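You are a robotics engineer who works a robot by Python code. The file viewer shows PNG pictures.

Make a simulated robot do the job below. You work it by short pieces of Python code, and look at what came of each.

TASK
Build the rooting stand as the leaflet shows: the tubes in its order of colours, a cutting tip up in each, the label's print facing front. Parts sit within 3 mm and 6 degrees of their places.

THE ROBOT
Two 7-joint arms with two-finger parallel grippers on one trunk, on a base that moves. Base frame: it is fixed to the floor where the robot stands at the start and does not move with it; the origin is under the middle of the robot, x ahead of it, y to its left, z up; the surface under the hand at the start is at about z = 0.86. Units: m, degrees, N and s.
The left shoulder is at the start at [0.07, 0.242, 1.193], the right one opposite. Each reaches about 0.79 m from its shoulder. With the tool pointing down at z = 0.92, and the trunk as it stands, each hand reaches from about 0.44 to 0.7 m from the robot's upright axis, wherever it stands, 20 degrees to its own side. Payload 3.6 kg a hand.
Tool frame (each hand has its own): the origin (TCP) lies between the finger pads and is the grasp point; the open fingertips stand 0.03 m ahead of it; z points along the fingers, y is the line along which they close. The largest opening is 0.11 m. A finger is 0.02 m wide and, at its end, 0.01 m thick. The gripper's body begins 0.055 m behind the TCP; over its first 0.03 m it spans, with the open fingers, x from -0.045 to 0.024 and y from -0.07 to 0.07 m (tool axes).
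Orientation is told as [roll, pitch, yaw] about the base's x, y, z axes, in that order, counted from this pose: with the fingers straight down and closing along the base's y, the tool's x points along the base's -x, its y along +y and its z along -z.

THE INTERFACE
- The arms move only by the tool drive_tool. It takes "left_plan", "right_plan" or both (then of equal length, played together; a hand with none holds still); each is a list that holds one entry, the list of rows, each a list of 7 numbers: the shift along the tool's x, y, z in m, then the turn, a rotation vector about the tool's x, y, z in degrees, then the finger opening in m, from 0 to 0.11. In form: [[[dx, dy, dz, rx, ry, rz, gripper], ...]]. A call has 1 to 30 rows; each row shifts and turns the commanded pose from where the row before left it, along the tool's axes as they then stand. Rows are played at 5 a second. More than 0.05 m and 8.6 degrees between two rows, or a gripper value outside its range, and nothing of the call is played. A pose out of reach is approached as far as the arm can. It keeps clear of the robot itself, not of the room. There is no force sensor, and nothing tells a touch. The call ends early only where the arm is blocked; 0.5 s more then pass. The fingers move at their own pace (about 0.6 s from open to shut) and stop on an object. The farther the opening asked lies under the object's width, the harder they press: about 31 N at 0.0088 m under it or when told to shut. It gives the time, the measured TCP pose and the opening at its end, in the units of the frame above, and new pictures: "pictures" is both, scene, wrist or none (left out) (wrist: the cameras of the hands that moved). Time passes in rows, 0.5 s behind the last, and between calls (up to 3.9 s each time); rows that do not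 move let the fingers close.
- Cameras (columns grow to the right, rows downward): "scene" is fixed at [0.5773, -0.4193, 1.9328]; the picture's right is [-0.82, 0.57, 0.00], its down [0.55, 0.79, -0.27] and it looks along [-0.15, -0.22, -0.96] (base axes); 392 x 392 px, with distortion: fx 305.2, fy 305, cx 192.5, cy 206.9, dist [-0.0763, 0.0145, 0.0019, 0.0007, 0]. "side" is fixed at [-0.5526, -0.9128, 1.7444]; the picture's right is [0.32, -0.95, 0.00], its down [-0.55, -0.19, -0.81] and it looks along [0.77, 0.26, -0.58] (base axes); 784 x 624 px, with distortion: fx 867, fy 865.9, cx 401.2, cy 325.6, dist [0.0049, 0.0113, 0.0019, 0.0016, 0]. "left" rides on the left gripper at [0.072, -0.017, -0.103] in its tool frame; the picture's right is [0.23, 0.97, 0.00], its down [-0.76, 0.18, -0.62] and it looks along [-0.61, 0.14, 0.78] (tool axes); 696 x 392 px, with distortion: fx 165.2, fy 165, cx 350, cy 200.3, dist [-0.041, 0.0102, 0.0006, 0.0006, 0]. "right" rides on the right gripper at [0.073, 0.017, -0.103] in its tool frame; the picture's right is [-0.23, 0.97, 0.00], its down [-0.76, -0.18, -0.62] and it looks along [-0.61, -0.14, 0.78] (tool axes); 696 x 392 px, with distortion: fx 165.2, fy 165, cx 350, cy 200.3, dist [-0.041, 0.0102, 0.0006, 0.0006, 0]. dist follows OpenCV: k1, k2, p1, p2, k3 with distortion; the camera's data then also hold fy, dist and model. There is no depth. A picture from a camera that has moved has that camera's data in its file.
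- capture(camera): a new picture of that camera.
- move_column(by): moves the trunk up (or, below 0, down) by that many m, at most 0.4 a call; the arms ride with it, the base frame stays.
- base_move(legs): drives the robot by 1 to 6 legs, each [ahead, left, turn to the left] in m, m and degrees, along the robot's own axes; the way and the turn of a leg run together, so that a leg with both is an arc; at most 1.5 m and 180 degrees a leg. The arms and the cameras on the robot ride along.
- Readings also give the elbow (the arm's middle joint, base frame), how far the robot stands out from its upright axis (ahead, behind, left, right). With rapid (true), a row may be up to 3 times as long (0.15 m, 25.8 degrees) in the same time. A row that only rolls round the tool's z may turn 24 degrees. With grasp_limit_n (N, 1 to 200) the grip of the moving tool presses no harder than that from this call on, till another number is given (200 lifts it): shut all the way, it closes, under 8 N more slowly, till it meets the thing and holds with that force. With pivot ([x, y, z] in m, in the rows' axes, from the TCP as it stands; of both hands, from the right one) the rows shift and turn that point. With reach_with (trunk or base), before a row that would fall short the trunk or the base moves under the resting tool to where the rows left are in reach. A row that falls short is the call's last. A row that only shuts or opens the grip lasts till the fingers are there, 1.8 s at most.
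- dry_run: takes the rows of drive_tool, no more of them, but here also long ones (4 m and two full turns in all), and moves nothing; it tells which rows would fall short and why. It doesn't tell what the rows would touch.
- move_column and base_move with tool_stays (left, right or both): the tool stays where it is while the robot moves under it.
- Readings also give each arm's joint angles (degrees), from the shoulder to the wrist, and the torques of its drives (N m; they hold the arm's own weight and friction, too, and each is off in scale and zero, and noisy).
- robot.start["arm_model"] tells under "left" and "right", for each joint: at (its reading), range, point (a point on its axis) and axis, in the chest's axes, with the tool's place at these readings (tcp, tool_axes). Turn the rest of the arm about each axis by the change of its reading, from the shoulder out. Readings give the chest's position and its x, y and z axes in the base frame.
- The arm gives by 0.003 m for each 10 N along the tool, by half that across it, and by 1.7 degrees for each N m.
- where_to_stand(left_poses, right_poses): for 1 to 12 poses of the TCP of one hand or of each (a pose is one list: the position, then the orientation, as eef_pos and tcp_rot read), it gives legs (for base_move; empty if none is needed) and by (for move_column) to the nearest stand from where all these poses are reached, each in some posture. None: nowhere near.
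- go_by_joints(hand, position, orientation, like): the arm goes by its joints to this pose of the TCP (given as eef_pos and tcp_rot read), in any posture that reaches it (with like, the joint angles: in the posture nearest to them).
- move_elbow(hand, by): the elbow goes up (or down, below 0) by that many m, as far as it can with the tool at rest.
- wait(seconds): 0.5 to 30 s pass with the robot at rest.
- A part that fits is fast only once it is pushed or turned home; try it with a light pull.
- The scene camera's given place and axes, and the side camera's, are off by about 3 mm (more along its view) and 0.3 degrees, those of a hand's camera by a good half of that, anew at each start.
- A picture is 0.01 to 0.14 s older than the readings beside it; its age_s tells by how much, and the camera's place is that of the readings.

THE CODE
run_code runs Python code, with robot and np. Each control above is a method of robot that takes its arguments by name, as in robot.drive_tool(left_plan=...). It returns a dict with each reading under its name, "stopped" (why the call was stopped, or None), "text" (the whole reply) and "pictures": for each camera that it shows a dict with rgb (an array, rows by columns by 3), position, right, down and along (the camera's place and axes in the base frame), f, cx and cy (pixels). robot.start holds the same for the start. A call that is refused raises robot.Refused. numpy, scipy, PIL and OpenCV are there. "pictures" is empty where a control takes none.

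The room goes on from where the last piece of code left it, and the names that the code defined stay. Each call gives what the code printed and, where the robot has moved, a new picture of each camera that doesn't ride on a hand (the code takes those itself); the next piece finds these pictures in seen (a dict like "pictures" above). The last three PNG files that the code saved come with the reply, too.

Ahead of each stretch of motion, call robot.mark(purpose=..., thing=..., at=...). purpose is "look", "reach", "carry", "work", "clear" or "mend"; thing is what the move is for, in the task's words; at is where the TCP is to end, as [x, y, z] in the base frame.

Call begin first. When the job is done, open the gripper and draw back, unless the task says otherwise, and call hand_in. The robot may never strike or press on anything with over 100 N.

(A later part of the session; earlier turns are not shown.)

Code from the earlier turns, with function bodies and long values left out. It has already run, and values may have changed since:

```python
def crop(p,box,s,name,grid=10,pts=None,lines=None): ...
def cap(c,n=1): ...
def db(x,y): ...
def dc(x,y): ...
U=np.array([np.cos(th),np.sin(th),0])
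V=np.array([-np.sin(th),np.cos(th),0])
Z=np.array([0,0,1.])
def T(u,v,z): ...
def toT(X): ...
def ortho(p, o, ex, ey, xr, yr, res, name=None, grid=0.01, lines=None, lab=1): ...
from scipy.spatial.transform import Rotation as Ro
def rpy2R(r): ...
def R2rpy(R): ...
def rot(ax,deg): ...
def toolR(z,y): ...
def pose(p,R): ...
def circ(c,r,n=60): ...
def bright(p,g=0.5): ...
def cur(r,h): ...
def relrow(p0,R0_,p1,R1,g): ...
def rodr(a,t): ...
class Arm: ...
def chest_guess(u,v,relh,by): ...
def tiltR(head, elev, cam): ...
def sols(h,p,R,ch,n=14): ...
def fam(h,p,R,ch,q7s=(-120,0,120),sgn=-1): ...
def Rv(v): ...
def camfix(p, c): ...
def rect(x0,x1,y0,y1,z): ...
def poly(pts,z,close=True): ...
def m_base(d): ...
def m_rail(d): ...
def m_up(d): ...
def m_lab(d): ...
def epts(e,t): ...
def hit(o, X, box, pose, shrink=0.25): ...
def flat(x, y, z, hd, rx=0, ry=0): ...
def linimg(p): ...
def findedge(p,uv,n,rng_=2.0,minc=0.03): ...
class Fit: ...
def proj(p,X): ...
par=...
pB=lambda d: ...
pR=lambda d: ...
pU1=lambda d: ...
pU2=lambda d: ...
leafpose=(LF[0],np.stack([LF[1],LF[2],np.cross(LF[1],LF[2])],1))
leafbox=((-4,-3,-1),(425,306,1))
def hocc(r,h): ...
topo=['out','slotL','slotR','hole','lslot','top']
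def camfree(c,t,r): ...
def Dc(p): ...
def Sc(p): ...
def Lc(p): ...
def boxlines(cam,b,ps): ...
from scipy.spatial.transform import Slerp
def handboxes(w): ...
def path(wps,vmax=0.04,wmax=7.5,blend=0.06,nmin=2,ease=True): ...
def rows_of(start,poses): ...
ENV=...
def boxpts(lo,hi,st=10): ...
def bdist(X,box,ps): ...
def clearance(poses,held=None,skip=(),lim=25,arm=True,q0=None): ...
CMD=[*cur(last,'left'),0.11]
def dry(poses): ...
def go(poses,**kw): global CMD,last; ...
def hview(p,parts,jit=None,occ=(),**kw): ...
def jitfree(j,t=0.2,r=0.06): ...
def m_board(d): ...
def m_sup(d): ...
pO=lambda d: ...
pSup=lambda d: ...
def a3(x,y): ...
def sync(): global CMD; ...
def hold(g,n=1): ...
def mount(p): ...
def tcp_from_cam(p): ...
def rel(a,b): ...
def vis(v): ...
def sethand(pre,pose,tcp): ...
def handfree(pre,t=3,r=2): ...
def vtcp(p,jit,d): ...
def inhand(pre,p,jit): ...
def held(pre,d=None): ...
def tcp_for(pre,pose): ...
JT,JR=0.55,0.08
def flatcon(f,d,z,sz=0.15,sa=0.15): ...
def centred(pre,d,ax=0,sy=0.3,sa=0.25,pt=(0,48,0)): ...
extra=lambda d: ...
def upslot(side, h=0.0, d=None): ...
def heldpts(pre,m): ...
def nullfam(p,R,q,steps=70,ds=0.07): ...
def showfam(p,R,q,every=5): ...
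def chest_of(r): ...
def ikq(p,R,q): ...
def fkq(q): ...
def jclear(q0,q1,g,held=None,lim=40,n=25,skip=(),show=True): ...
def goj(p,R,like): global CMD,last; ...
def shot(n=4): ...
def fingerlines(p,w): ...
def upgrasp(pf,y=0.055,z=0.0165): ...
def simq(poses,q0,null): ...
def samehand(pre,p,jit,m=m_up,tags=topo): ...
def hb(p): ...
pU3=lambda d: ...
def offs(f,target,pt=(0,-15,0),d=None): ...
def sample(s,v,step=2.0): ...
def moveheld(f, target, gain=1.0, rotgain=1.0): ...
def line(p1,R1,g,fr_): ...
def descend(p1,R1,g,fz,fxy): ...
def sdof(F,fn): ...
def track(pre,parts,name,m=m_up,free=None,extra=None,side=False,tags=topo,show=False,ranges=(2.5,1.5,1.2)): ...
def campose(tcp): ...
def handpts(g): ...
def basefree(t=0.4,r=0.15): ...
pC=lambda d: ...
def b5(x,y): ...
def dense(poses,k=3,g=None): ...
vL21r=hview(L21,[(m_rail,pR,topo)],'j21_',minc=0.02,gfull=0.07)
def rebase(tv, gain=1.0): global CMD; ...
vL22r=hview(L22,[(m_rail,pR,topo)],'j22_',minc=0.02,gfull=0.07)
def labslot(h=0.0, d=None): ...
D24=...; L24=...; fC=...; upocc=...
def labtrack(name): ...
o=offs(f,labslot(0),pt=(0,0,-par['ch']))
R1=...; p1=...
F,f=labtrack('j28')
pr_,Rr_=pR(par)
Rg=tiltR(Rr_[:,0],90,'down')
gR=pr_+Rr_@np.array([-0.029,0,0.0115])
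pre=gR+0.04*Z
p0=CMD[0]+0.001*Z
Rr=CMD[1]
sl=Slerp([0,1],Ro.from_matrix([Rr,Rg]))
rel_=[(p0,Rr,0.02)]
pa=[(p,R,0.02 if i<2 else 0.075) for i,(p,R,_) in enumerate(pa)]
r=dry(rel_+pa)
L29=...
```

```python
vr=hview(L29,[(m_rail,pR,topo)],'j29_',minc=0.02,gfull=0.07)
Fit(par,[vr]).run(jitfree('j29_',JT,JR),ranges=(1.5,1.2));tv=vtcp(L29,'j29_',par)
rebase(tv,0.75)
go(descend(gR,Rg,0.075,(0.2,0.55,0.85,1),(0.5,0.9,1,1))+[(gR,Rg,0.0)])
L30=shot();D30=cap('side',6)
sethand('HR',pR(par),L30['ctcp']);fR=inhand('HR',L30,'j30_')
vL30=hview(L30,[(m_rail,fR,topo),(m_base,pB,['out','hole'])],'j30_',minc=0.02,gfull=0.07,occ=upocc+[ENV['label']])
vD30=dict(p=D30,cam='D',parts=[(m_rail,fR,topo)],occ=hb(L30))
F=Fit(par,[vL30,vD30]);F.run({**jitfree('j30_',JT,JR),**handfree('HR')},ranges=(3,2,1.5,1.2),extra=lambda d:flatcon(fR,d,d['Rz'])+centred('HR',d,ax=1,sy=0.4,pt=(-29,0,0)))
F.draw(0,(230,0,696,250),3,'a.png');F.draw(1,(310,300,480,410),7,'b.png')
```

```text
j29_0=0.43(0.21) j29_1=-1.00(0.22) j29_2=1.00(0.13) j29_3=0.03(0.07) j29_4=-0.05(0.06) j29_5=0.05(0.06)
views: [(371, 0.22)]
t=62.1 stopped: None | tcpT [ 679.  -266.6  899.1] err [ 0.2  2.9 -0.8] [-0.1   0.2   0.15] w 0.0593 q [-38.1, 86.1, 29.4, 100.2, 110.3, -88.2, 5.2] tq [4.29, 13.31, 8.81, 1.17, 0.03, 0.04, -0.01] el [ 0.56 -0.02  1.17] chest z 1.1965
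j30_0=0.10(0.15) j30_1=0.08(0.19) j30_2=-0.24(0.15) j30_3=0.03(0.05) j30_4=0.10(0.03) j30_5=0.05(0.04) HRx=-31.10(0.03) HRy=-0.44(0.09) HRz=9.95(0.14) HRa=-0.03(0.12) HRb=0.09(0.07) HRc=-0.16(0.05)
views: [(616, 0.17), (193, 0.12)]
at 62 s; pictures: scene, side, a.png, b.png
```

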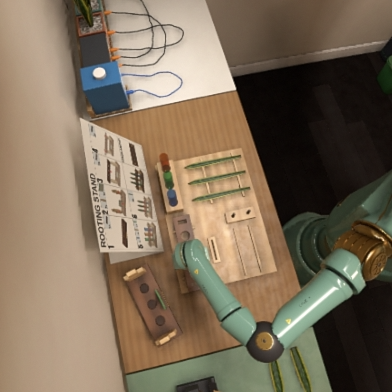

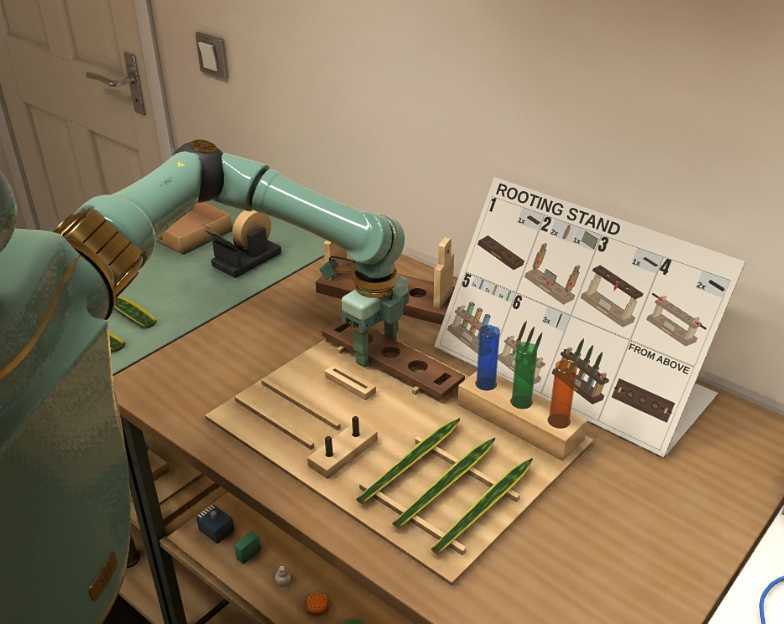

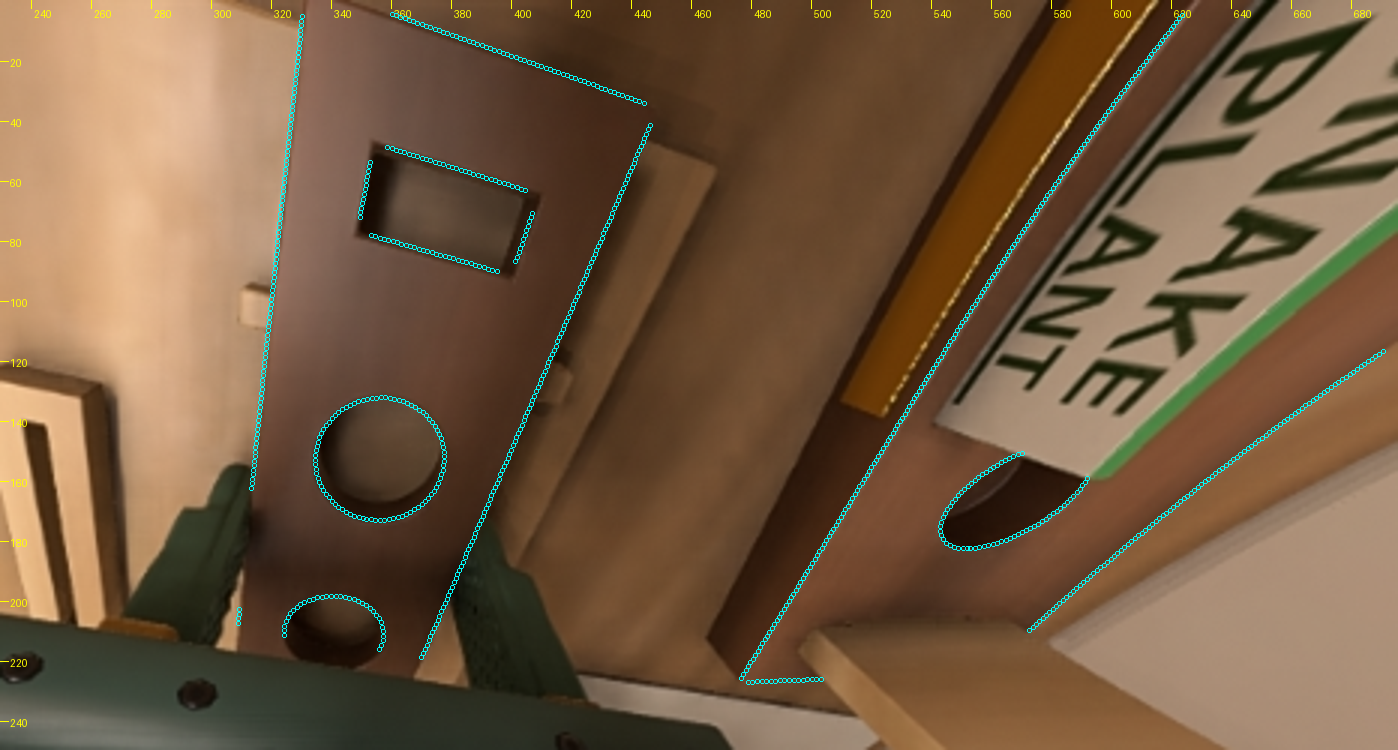

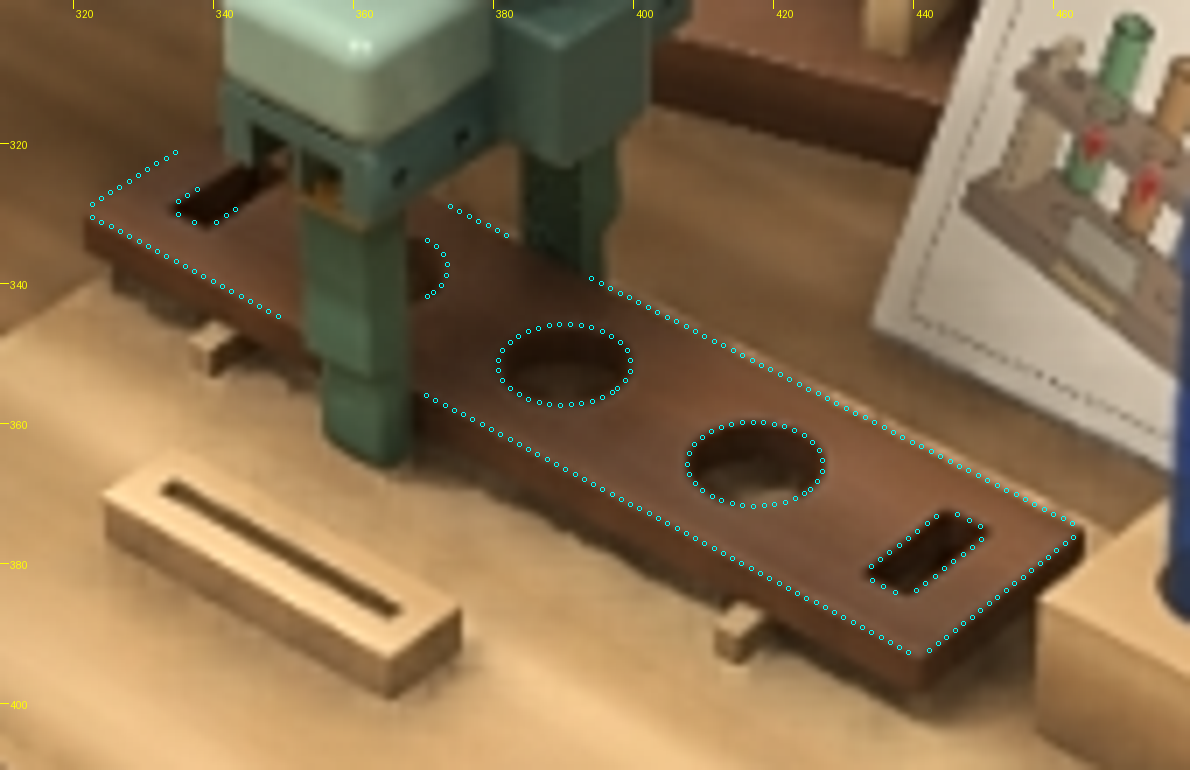

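```python
def pUp(side):
    k='UL' if side<0 else 'UR'
    def f(d):
        p,R=upslot(side,0,d);B=pB(d)[1]
        return p+B@np.array([d[k+'x'],d[k+'y'],d[k+'z']])*1e-3,B@Rv(np.radians([d[k+'a'],d[k+'b'],d[k+'c']]))@B.T@R
    return f
pUL,pUR=pUp(-1),pUp(1)
for k in('UL','UR'):
    for c in 'xyzabc':par[k+c]=0.
par['URx']=0.6;par['ULx']=-0.3
def upfree(k,t=0.5,r=0.2): return {k+'x':(None,t),k+'y':(None,t),k+'z':(0.2,0.2),k+'a':(0,r),k+'b':(0,r),k+'c':(0,0.8)}
labocc2=(((-36,-3,-48),(36,3,1)),labslot(-0.0157));baseocc=(m_base(par)[2][0],pB(par))
v29=hview(L29,[(m_rail,pR,topo),(m_base,pB,['out','hole']),(m_up,pUR,None)],'j29_',minc=0.02,gfull=0.07,occ=[labocc2])
v30=hview(L30,[(m_rail,fR,topo),(m_base,pB,['out','hole']),(m_up,pUR,None)],'j30_',minc=0.02,gfull=0.07,occ=[labocc2])
v24=hview(L24,[(m_base,pB,['out','hole']),(m_up,pUL,None)],'j24_',minc=0.02,gfull=0.07,occ=[(((-36,-3,-48),(36,3,1)),fC(par))])
d24=dict(p=D24,cam='D',parts=[(m_base,pB,['out','hole','bot']),(m_up,pUL,None),(m_up,pUR,None)],occ=hb(L24)+[(leafbox,leafpose),(((-37,-4,-50),(37,4,2)),fC(par))])
F=Fit(par,[v29,v30,v24,d24,vD30,vL21r,vL22r])
F.run({**jitfree('j29_',JT,JR),**jitfree('j30_',JT,JR),**jitfree('j24_',JT,JR),**jitfree('j21_',JT,JR),**jitfree('j22_',JT,JR),**handfree('HR'),**upfree('UL'),**upfree('UR'),**basefree(0.3,0.1),
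   **{k:(None,0.4) for k in('rL','rW','rsw','rsl','rhr','ut','vw','vl','Ru','Rv','Rh')},'Rz':(None,0.2)},ranges=(2,1.5,1.2),extra=lambda d:flatcon(fR,d,d['Rz'])+centred('HR',d,ax=1,sy=0.4,pt=(-29,0,0)))
F.draw(3,(310,200,470,320),8,'a.png');F.draw(0,(450,150,696,260),5,'b.png')
def railseat(h=0.0,d=None):
    # rail on the uprights' shoulders, h above its seat
    d=d or par;pl=pUL(d);pr=pUR(d);a=pl[0]+pl[1]@np.array([0,0.118,0]);b=pr[0]+pr[1]@np.array([0,0.118,0])
    x=b-a;x[2]=0;x/=np.linalg.norm(x);c=(a+b)/2;c[2]=(d['Bz']+d['uh']+0.3+d['rH'])*1e-3+h
    return c,np.stack([x,np.cross(Z,x),Z],1)
print('tenon spacing',np.linalg.norm((pUL(par)[0]+pUL(par)[1][:,1]*0.118)-(pUR(par)[0]+pUR(par)[1][:,1]*0.118)))
par['rH']=11.8;ENV.pop('rail')
pT,RT=tcp_for('HR',railseat(0.052));sl=Slerp([0,1],Ro.from_matrix([CMD[1],RT]))
ps=[(CMD[0]+Z*h,CMD[1],0.0) for h in(0.006,)]
ps+=path([ps[-1],(CMD[0]+0.05*Z+0.01*V,CMD[1],0),(T(0.72,-0.15,1.05),sl(0.85).as_matrix(),0),(pT+0.018*Z-0.01*U,RT,0),(pT,RT,0)],blend=0.025,vmax=0.03,wmax=5)
clearance(dense(ps,g=0.06),held=heldpts('HR',m_rail),lim=30,skip=('table','tray','lhold'));r=dry(ps)
```

```text
j29_0=0.85(0.17) j29_1=-0.82(0.22) j29_2=0.38(0.16) j29_3=0.04(0.04) j29_4=-0.06(0.04) j29_5=0.04(0.04) j30_0=-0.10(0.16) j30_1=-0.03(0.19) j30_2=-0.48(0.13) j30_3=-0.01(0.04) j30_4=0.05(0.03) j30_5=0.05(0.04) j24_0=0.16(0.24) j24_1=0.02(0.20) j24_2=0.51(0.17) j24_3=-0.01(0.06) j24_4=-0.01(0.06) j24_5=0.02(0.06) j21_0=0.08(0.27) j21_1=0.34(0.30) j21_2=-0.36(0.24) j21_3=-0.02(0.06) j21_4=0.05(0.06) j21_5=-0.01(0.06) j22_0=-0.23(0.22) j22_1=0.76(0.26) j22_2=0.52(0.21) j22_3=-0.01(0.06) j22_4=-0.04(0.06) j22_5=0.03(0.06) HRx=-31.36(0.03) HRy=-0.30(0.09) HRz=10.06(0.12) HRa=0.11(0.11) HRb=0.02(0.07) HRc=-0.15(0.05) ULx=-0.35(0.13) ULy=-0.42(0.14) ULz=0.26(0.17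) ULa=0.03(0.13) ULb=0.02(0.07) ULc=0.25(0.14) URx=0.41(0.11) URy=0.51(0.18) URz=0.34(0.09) URa=-0.03(0.09) URb=-0.10(0.06) URc=-0.08(0.08) Bu=834.55(0.11) Bv=-156.75(0.12) Bh=15.89(0.05) Bz=882.26(0.08) rL=259.90(0.08) rW=59.80(0.07) rsw=13.90(0.05) rsl=31.37(0.06) rhr=15.85(0.04) ut=11.85(0.04) vw=29.43(0.10) vl=40.11(0.08) Ru=678.99(0.17) Rv=-298.38(0.15) Rh=-0.23(0.05) Rz=888.34(0.13)
views: [(1039, 0.1), (903, 0.1), (373, 0.14), (367, 0.13), (199, 0.12), (336, 0.07), (408, 0.09)]
tenon spacing 0.2166372130384369
rows 42 near: {('held', 'tblock'): (17.2, 2), ('held', 'upLt'): (11.9, 41), ('held', 'upRt'): (11.9, 41)}
 min margin 22, max err 0.0000, end q [ -17.   86.   39.   59.  123. -124.   -4.]
dry: every row is in reach
at 62 s; pictures: scene, side, a.png, b.png
```

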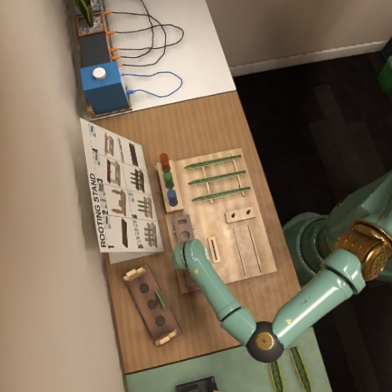

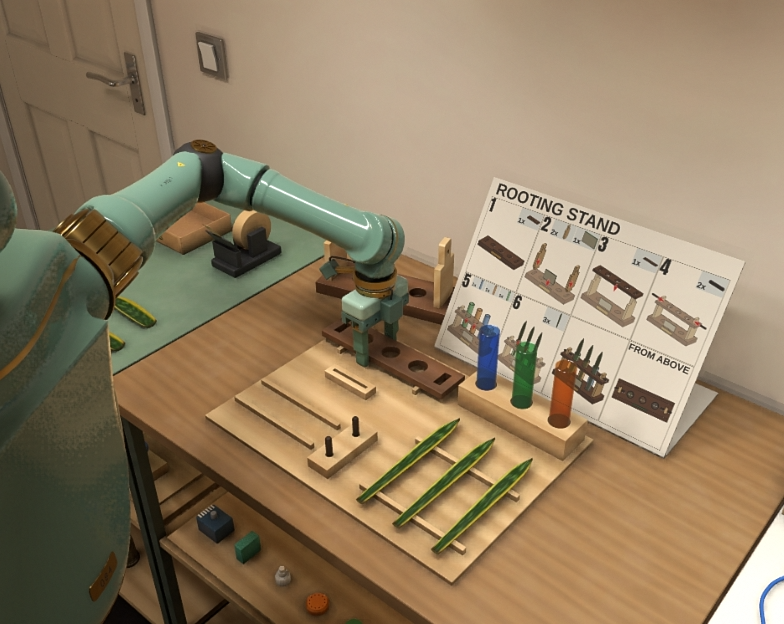

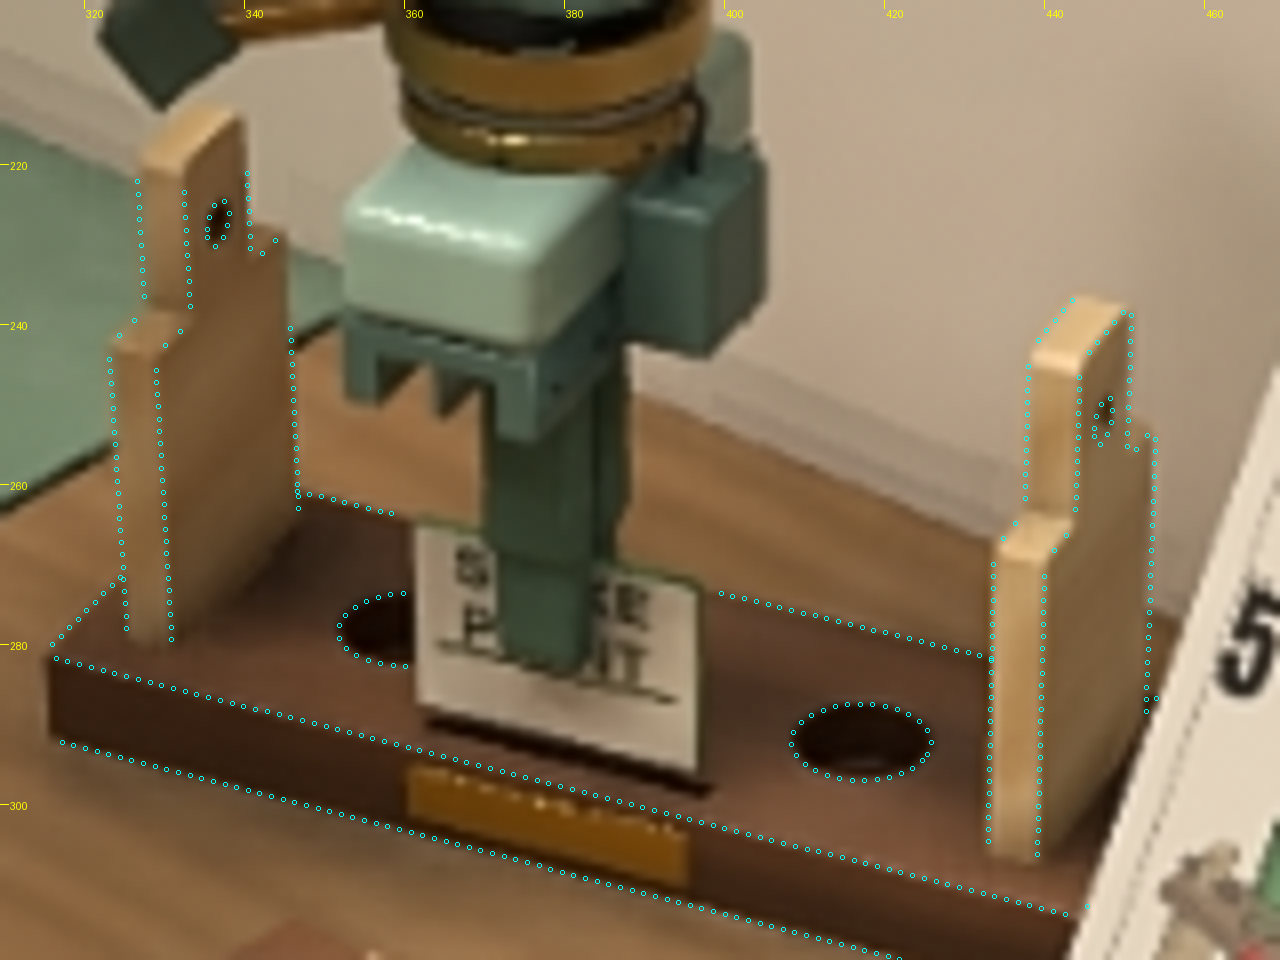

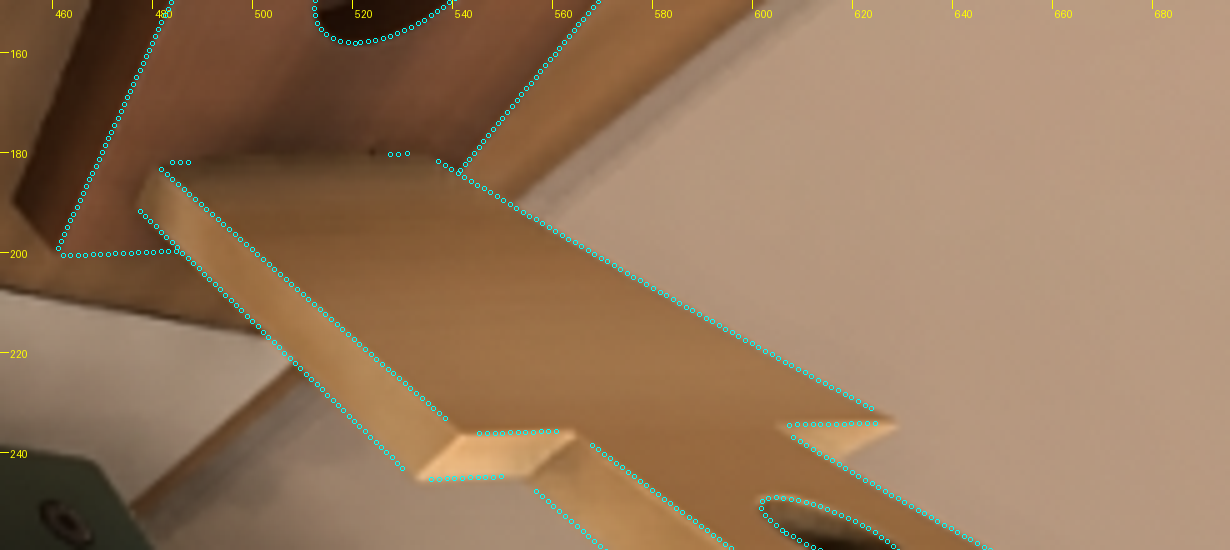

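```python
robot.mark(purpose='carry',thing='top rail',at=list(tcp_for('HR',railseat(0))[0]))
go(ps)
def railtrack(name,free=None,draw=True):
    p=shot();d=cap('side',6);j=name+'_';f=inhand('HR',p,j)
    v=hview(p,[(m_rail,f,topo),(m_base,pB,['out','hole']),(m_up,pUL,None),(m_up,pUR,None)],j,minc=0.02,gfull=0.07,occ=[labocc2])
    vd=dict(p=d,cam='D',parts=[(m_rail,f,None),(m_up,pUL,None),(m_up,pUR,None),(m_base,pB,['out','bot'])],occ=hb(p)+[(leafbox,leafpose),labocc2])
    F=Fit(par,[v,vd]);F.run({**jitfree(j,JT,JR),**(free or {})},ranges=(3,2,1.5,1.2),show=bool(free))
    print([(len(r),round(float(np.median(np.abs(r))),2)) for r in F.res(par,True) if len(r)])
    tg=railseat(0);print(' left',offs(f,tg,pt=(-108,0,-12))[0].round(2),'right',offs(f,tg,pt=(108,0,-12))[0].round(2),'turn',offs(f,tg)[1].round(2))
    if draw:F.draw(0,(270,0,500,240),5.5,'a.png',g=0.7);F.draw(1,(305,180,470,310),8,'b.png')
    return F,f
F,f=railtrack('j31',handfree('HR',0.3,0.3))
crop(bright(F.views[0]['p'],0.7),(335,30,425,110),13,'c.png')
```

```text
t=65.4 stopped: None | tcpT [ 824.9 -121.2 1038.5] err [-1.3  5.2  2.6] [-0.28  0.27 -0.04] w 0.0593 q [-37.9, 86.9, 57.3, 58.2, 124.8, -122.3, -5.7] tq [3.37, 19.54, 7.64, 1.33, 0.17, 0.03, 0.03] el [ 0.56 -0.02  1.19] chest z 1.1971
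j31_0=0.16(0.47) j31_1=0.08(0.28) j31_2=1.22(0.18) j31_3=-0.07(0.07) j31_4=-0.04(0.08) j31_5=-0.00(0.07) HRx=-31.47(0.02) HRy=-0.27(0.09) HRz=9.99(0.13) HRa=0.16(0.16) HRb=0.04(0.07) HRc=-0.14(0.05)
views: [(372, 0.14), (597, 0.18)]
[(372, 0.14), (597, 0.18)]
 left [-4.93  0.65 52.04] right [-4.93  0.22 53.05] turn [-0.2  -0.27 -0.11]
at 65 s; pictures: scene, side, a.png, b.png, c.png
```

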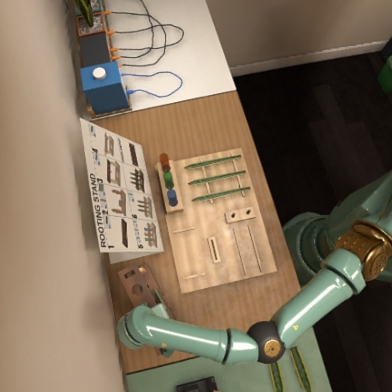

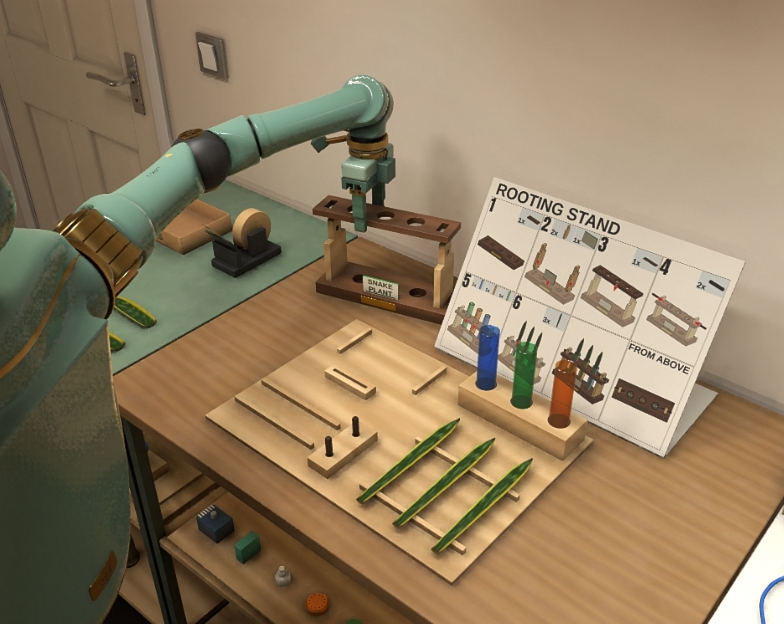

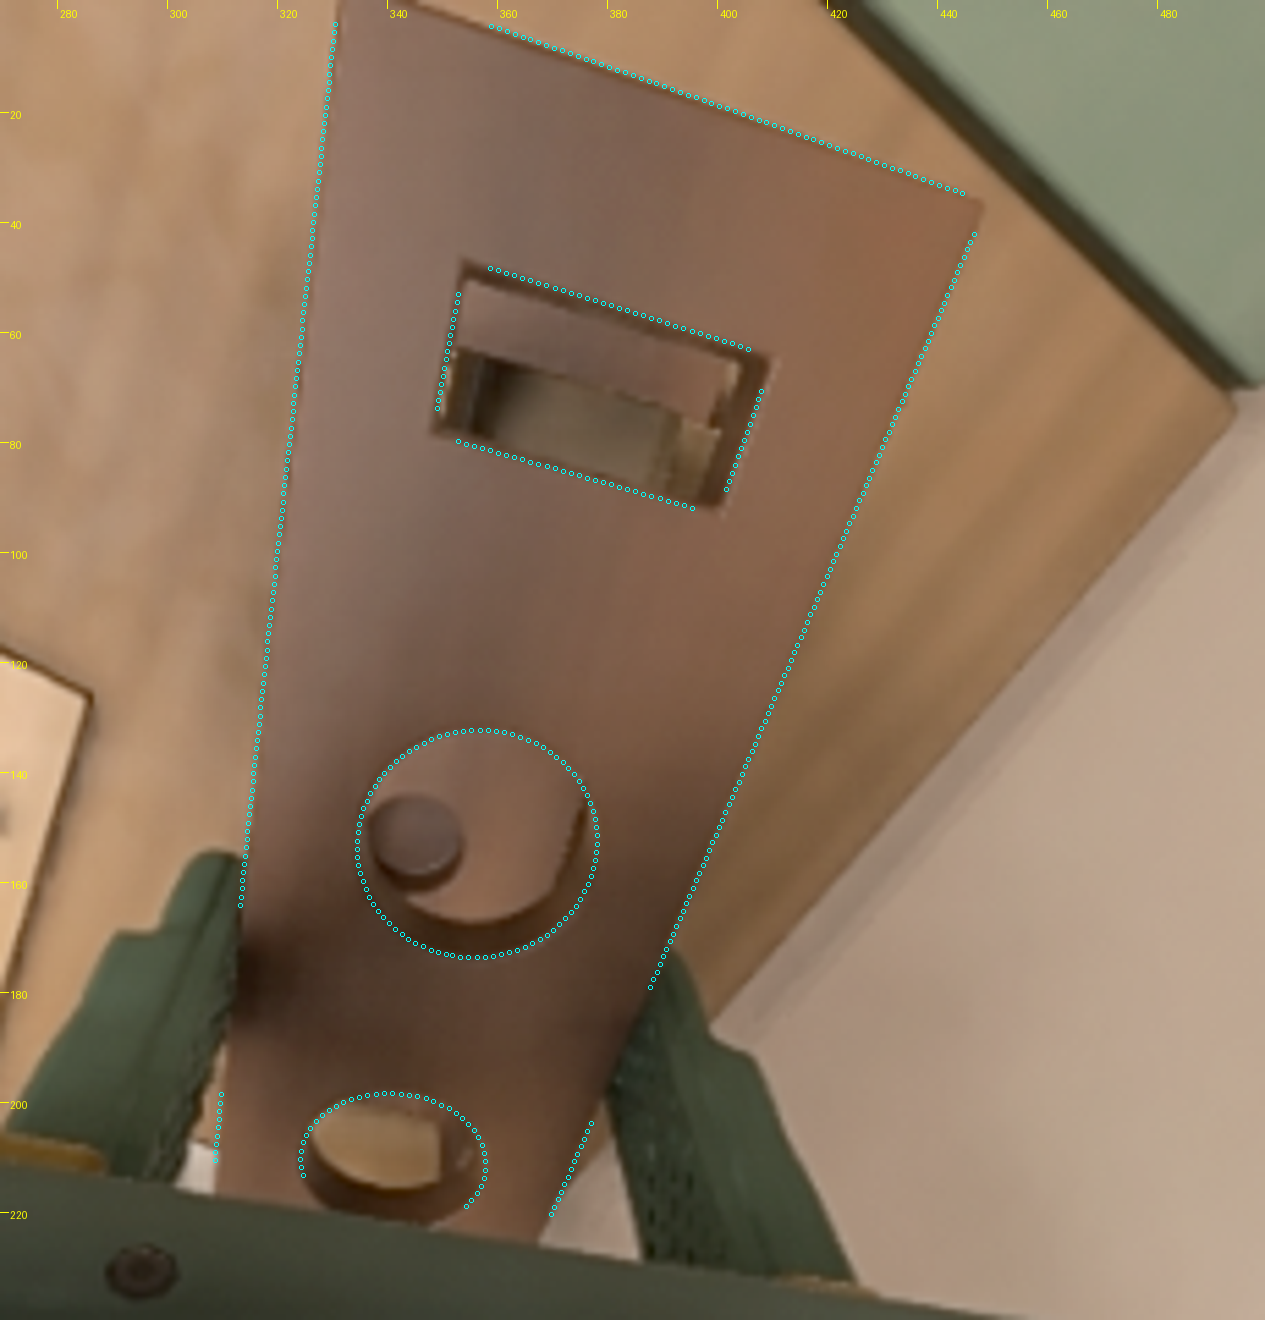

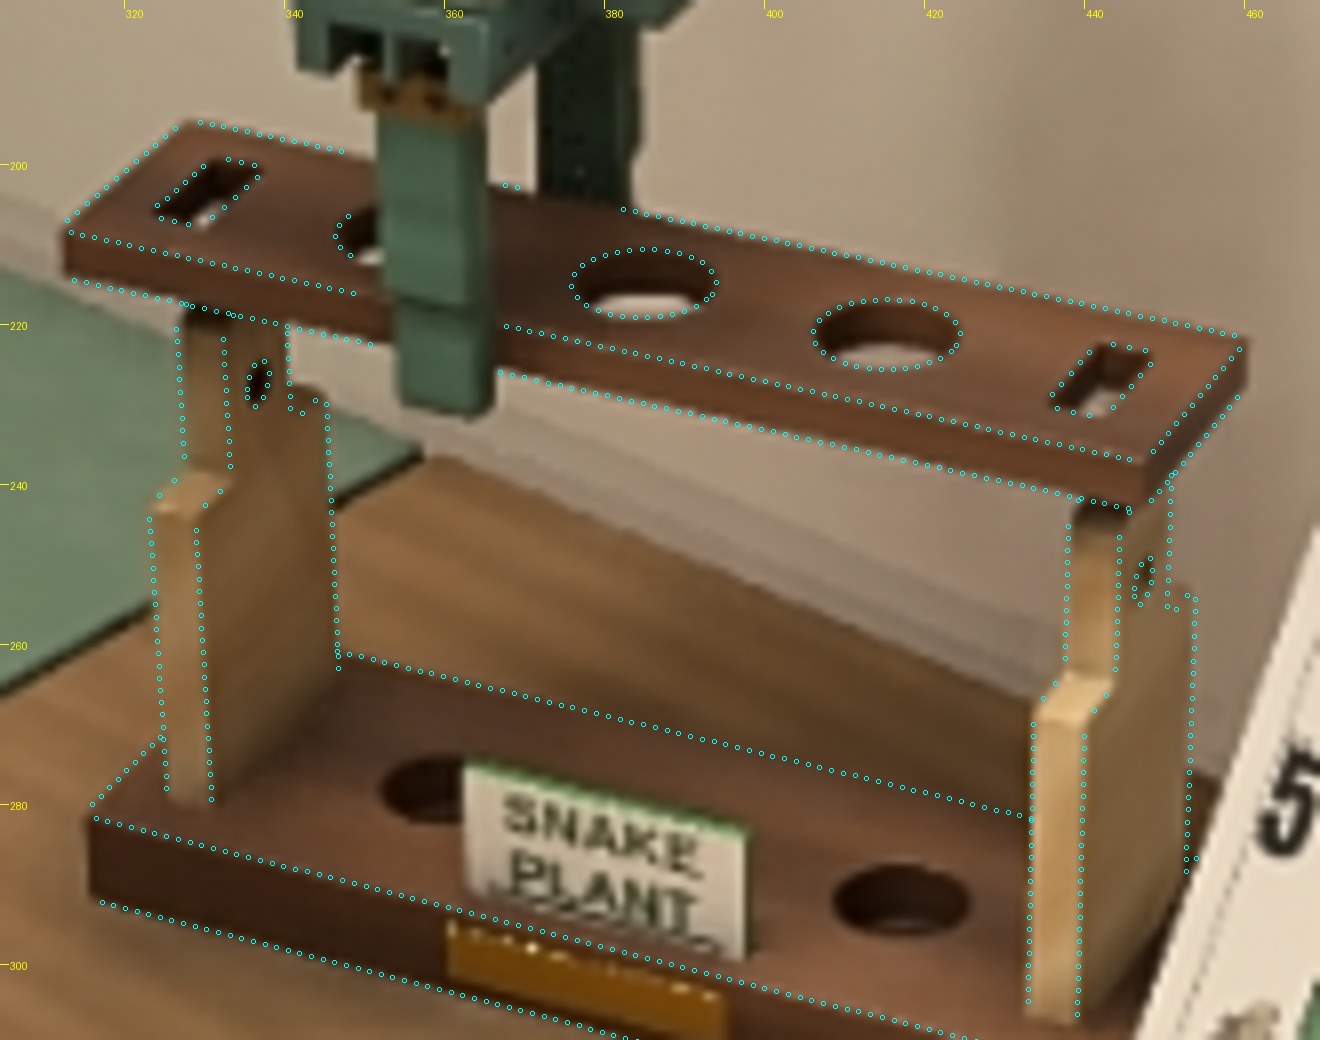

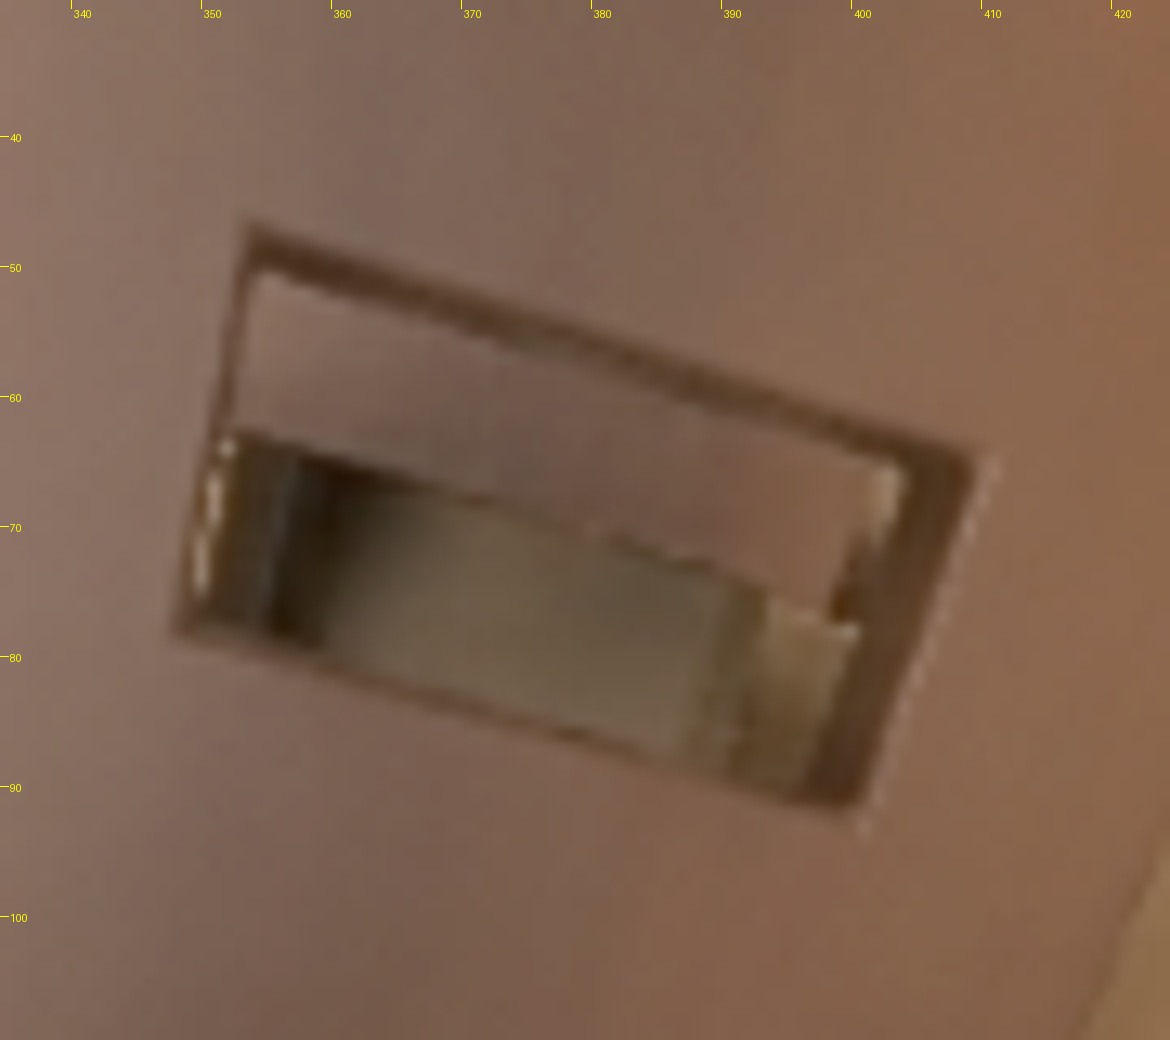

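```python
_hit=hit
def hit(o,X,box,pose,shrink=0.25):
    h=_hit(o,X,box[:2],pose,shrink)
    if len(box)==3:
        p,R=pose;ol=(R.T@(o-p))*1e3;Xl=((X-p)@R)*1e3;d=Xl-ol;mg=1.3
        def at(z): return ol[:2]+d[:,:2]*((z-ol[2])/d[:,2])[:,None]
        a=at(0);b=np.where((Xl[:,2]>box[0][2])[:,None],Xl[:,:2],at(box[0][2]));thru=np.zeros(len(X),bool)
        for s in(-1,0,1):
            c=np.array([s*par['hp'],0]);thru|=(np.linalg.norm(a-c,axis=1)<par['rhr']-mg)&(np.linalg.norm(b-c,axis=1)<par['rhr']-mg)
        for s in(-1,1):
            c=np.array([s*par['sa'],0]);hw=np.array([par['rsw']/2-mg,par['rsl']/2-mg]);thru|=(np.abs(a-c)<hw).all(1)&(np.abs(b-c)<hw).all(1)
        h&=~thru
    return h
_m_rail=m_rail
def m_rail(d):
    E,t,B=_m_rail(d);return E,t,[(B[0][0],B[0][1],'holes')]
def railtrack(name,free=None,draw=True,pics=None):
    p,d=pics or (shot(),cap('side',6));j=name+'_';f=inhand('HR',p,j)
    v=hview(p,[(m_rail,f,topo),(m_base,pB,['out','hole']),(m_up,pUL,None),(m_up,pUR,None)],j,minc=0.02,gfull=0.07,occ=[labocc2])
    vd=dict(p=d,cam='D',parts=[(m_rail,f,None),(m_up,pUL,None),(m_up,pUR,None),(m_base,pB,['out','bot'])],occ=hb(p)+[(leafbox,leafpose),labocc2])
    F=Fit(par,[v,vd]);F.run({**jitfree(j,JT,JR),**(free or {})},ranges=(2.5,1.5,1.2),show=bool(free))
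    print([(len(r),round(float(np.median(np.abs(r))),2)) for r in F.res(par,True) if len(r)])
    tg=railseat(0);print(' left',offs(f,tg,pt=(-108,0,-12))[0].round(2),'right',offs(f,tg,pt=(108,0,-12))[0].round(2),'turn',offs(f,tg)[1].round(2))
    if draw:F.draw(0,(305,30,425,230),6.5,'a.png',g=0.7);crop(d,(305,180,470,310),8,'b.png');crop(bright(p,0.7),(335,30,425,110),12,'c.png')
    return F,f
F,f=railtrack('j31',handfree('HR',0.3,0.3),pics=(F.views[0]['p'],F.views[1]['p']))
```

```text
j31_0=-0.01(0.28) j31_1=0.17(0.17) j31_2=1.21(0.13) j31_3=-0.12(0.05) j31_4=-0.04(0.06) j31_5=0.00(0.06) HRx=-31.48(0.02) HRy=-0.29(0.09) HRz=9.99(0.12) HRa=0.20(0.16) HRb=0.05(0.06) HRc=-0.13(0.05)
views: [(425, 0.14), (597, 0.18)]
[(425, 0.14), (597, 0.18)]
 left [-4.74  0.52 52.14] right [-4.74  0.02 53.24] turn [-0.23 -0.29 -0.13]
at 65 s; pictures: a.png, b.png, c.png
```

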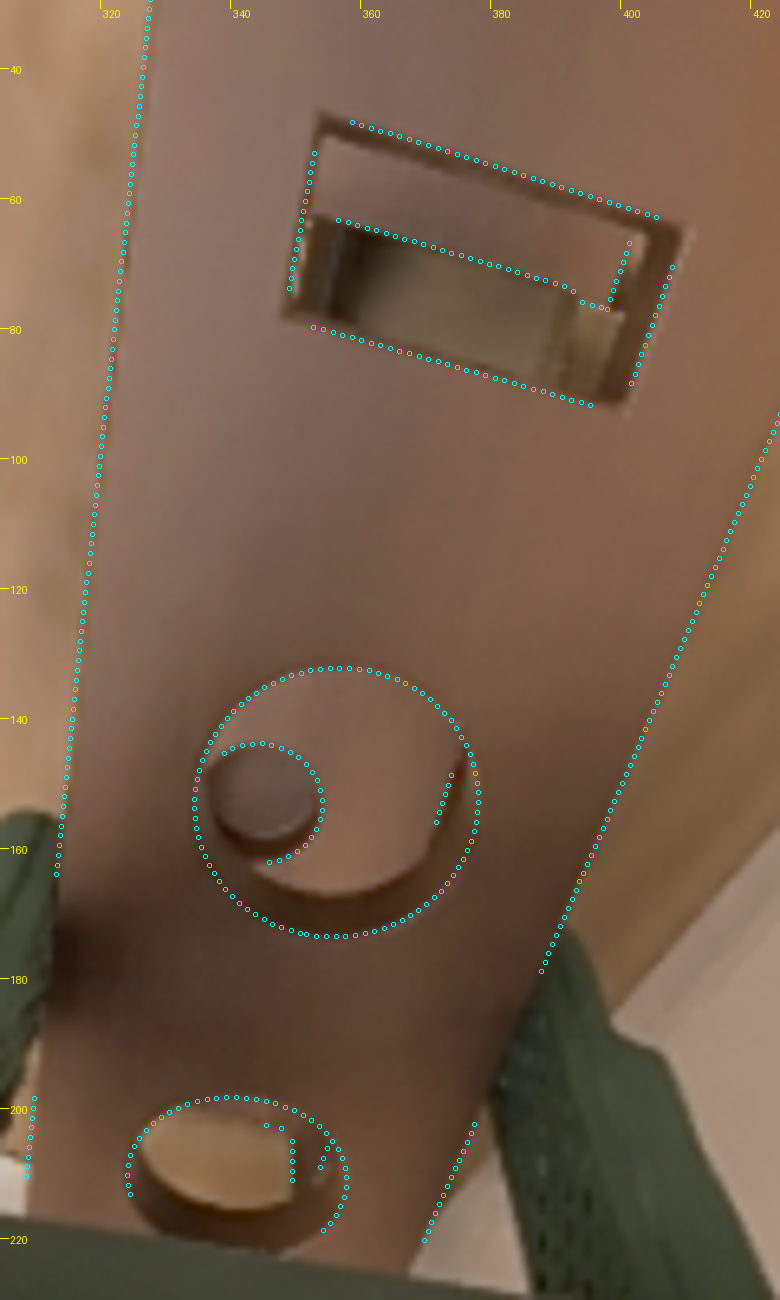

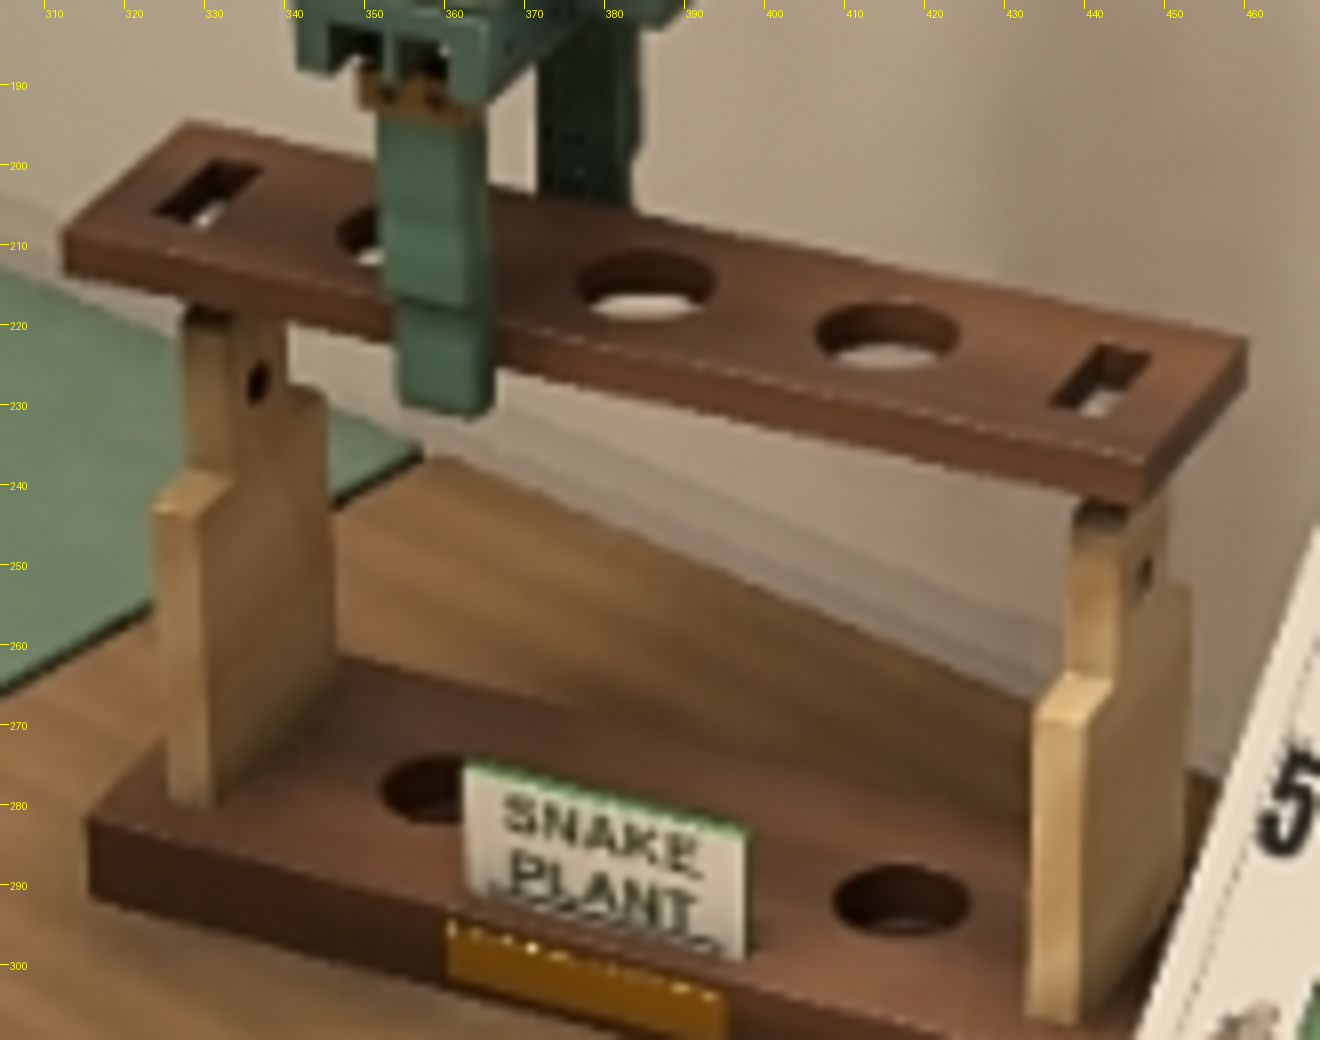

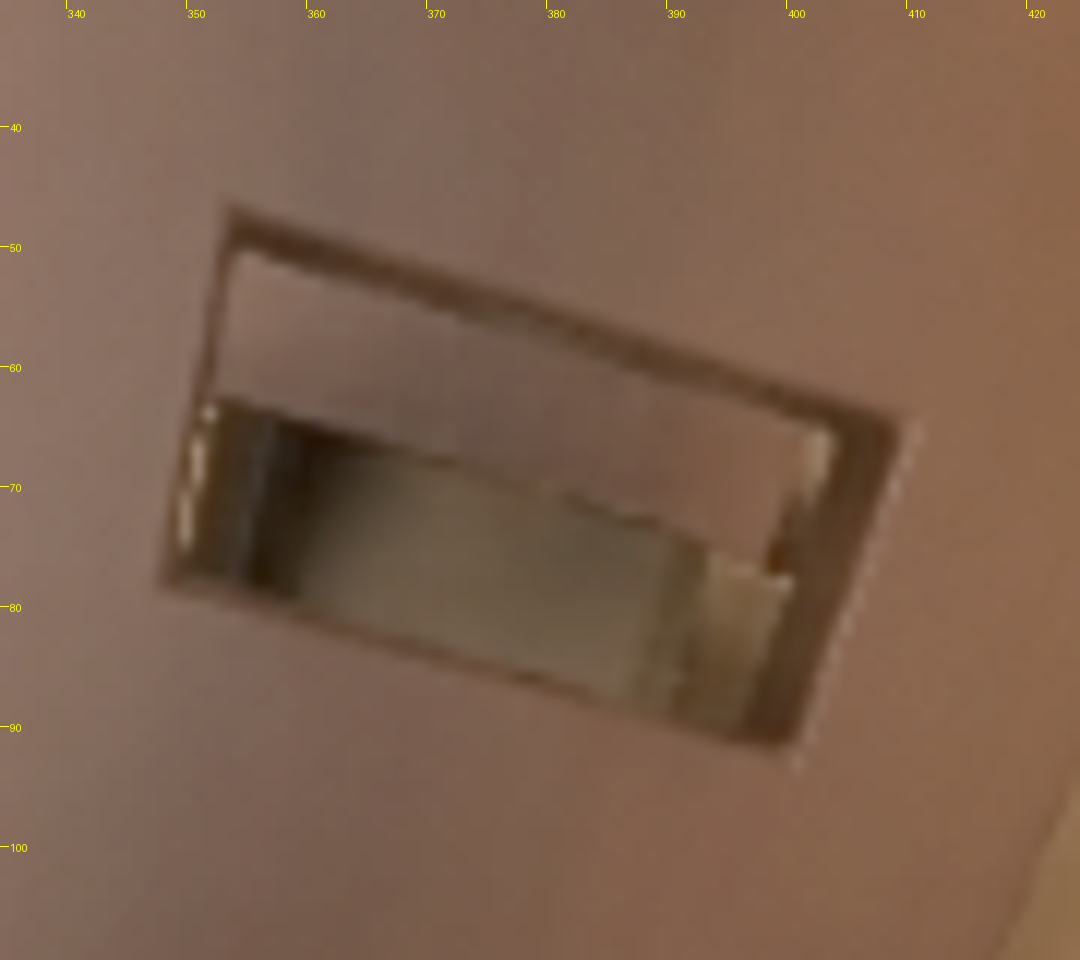

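```python
p1,R1=moveheld(f,railseat(0.0432),rotgain=0.7)
p1[:2]=CMD[0][:2]+(p1-CMD[0])[:2]*0.85
go(descend(p1,R1,0.0,(0.3,0.65,0.9,1),(0.5,0.9,1,1)))
F,f=railtrack('j32')
```

```text
t=66.4 stopped: None | tcpT [ 827.4 -127.  1027.8] err [0.5 3.5 1.3] [-0.52  0.37 -0.14] w 0.0593 q [-39.0, 87.7, 55.0, 57.5, 124.9, -118.3, -7.7] tq [3.47, 19.41, 8.13, 1.19, 0.1, -0.02, 0.02] el [ 0.56 -0.03  1.19] chest z 1.1971
[(416, 0.15), (582, 0.18)]
 left [ 1.25  1.43 41.98] right [ 1.25  1.21 43.08] turn [-0.35 -0.29 -0.06]
at 66 s; pictures: scene, side, a.png, b.png, c.png
```

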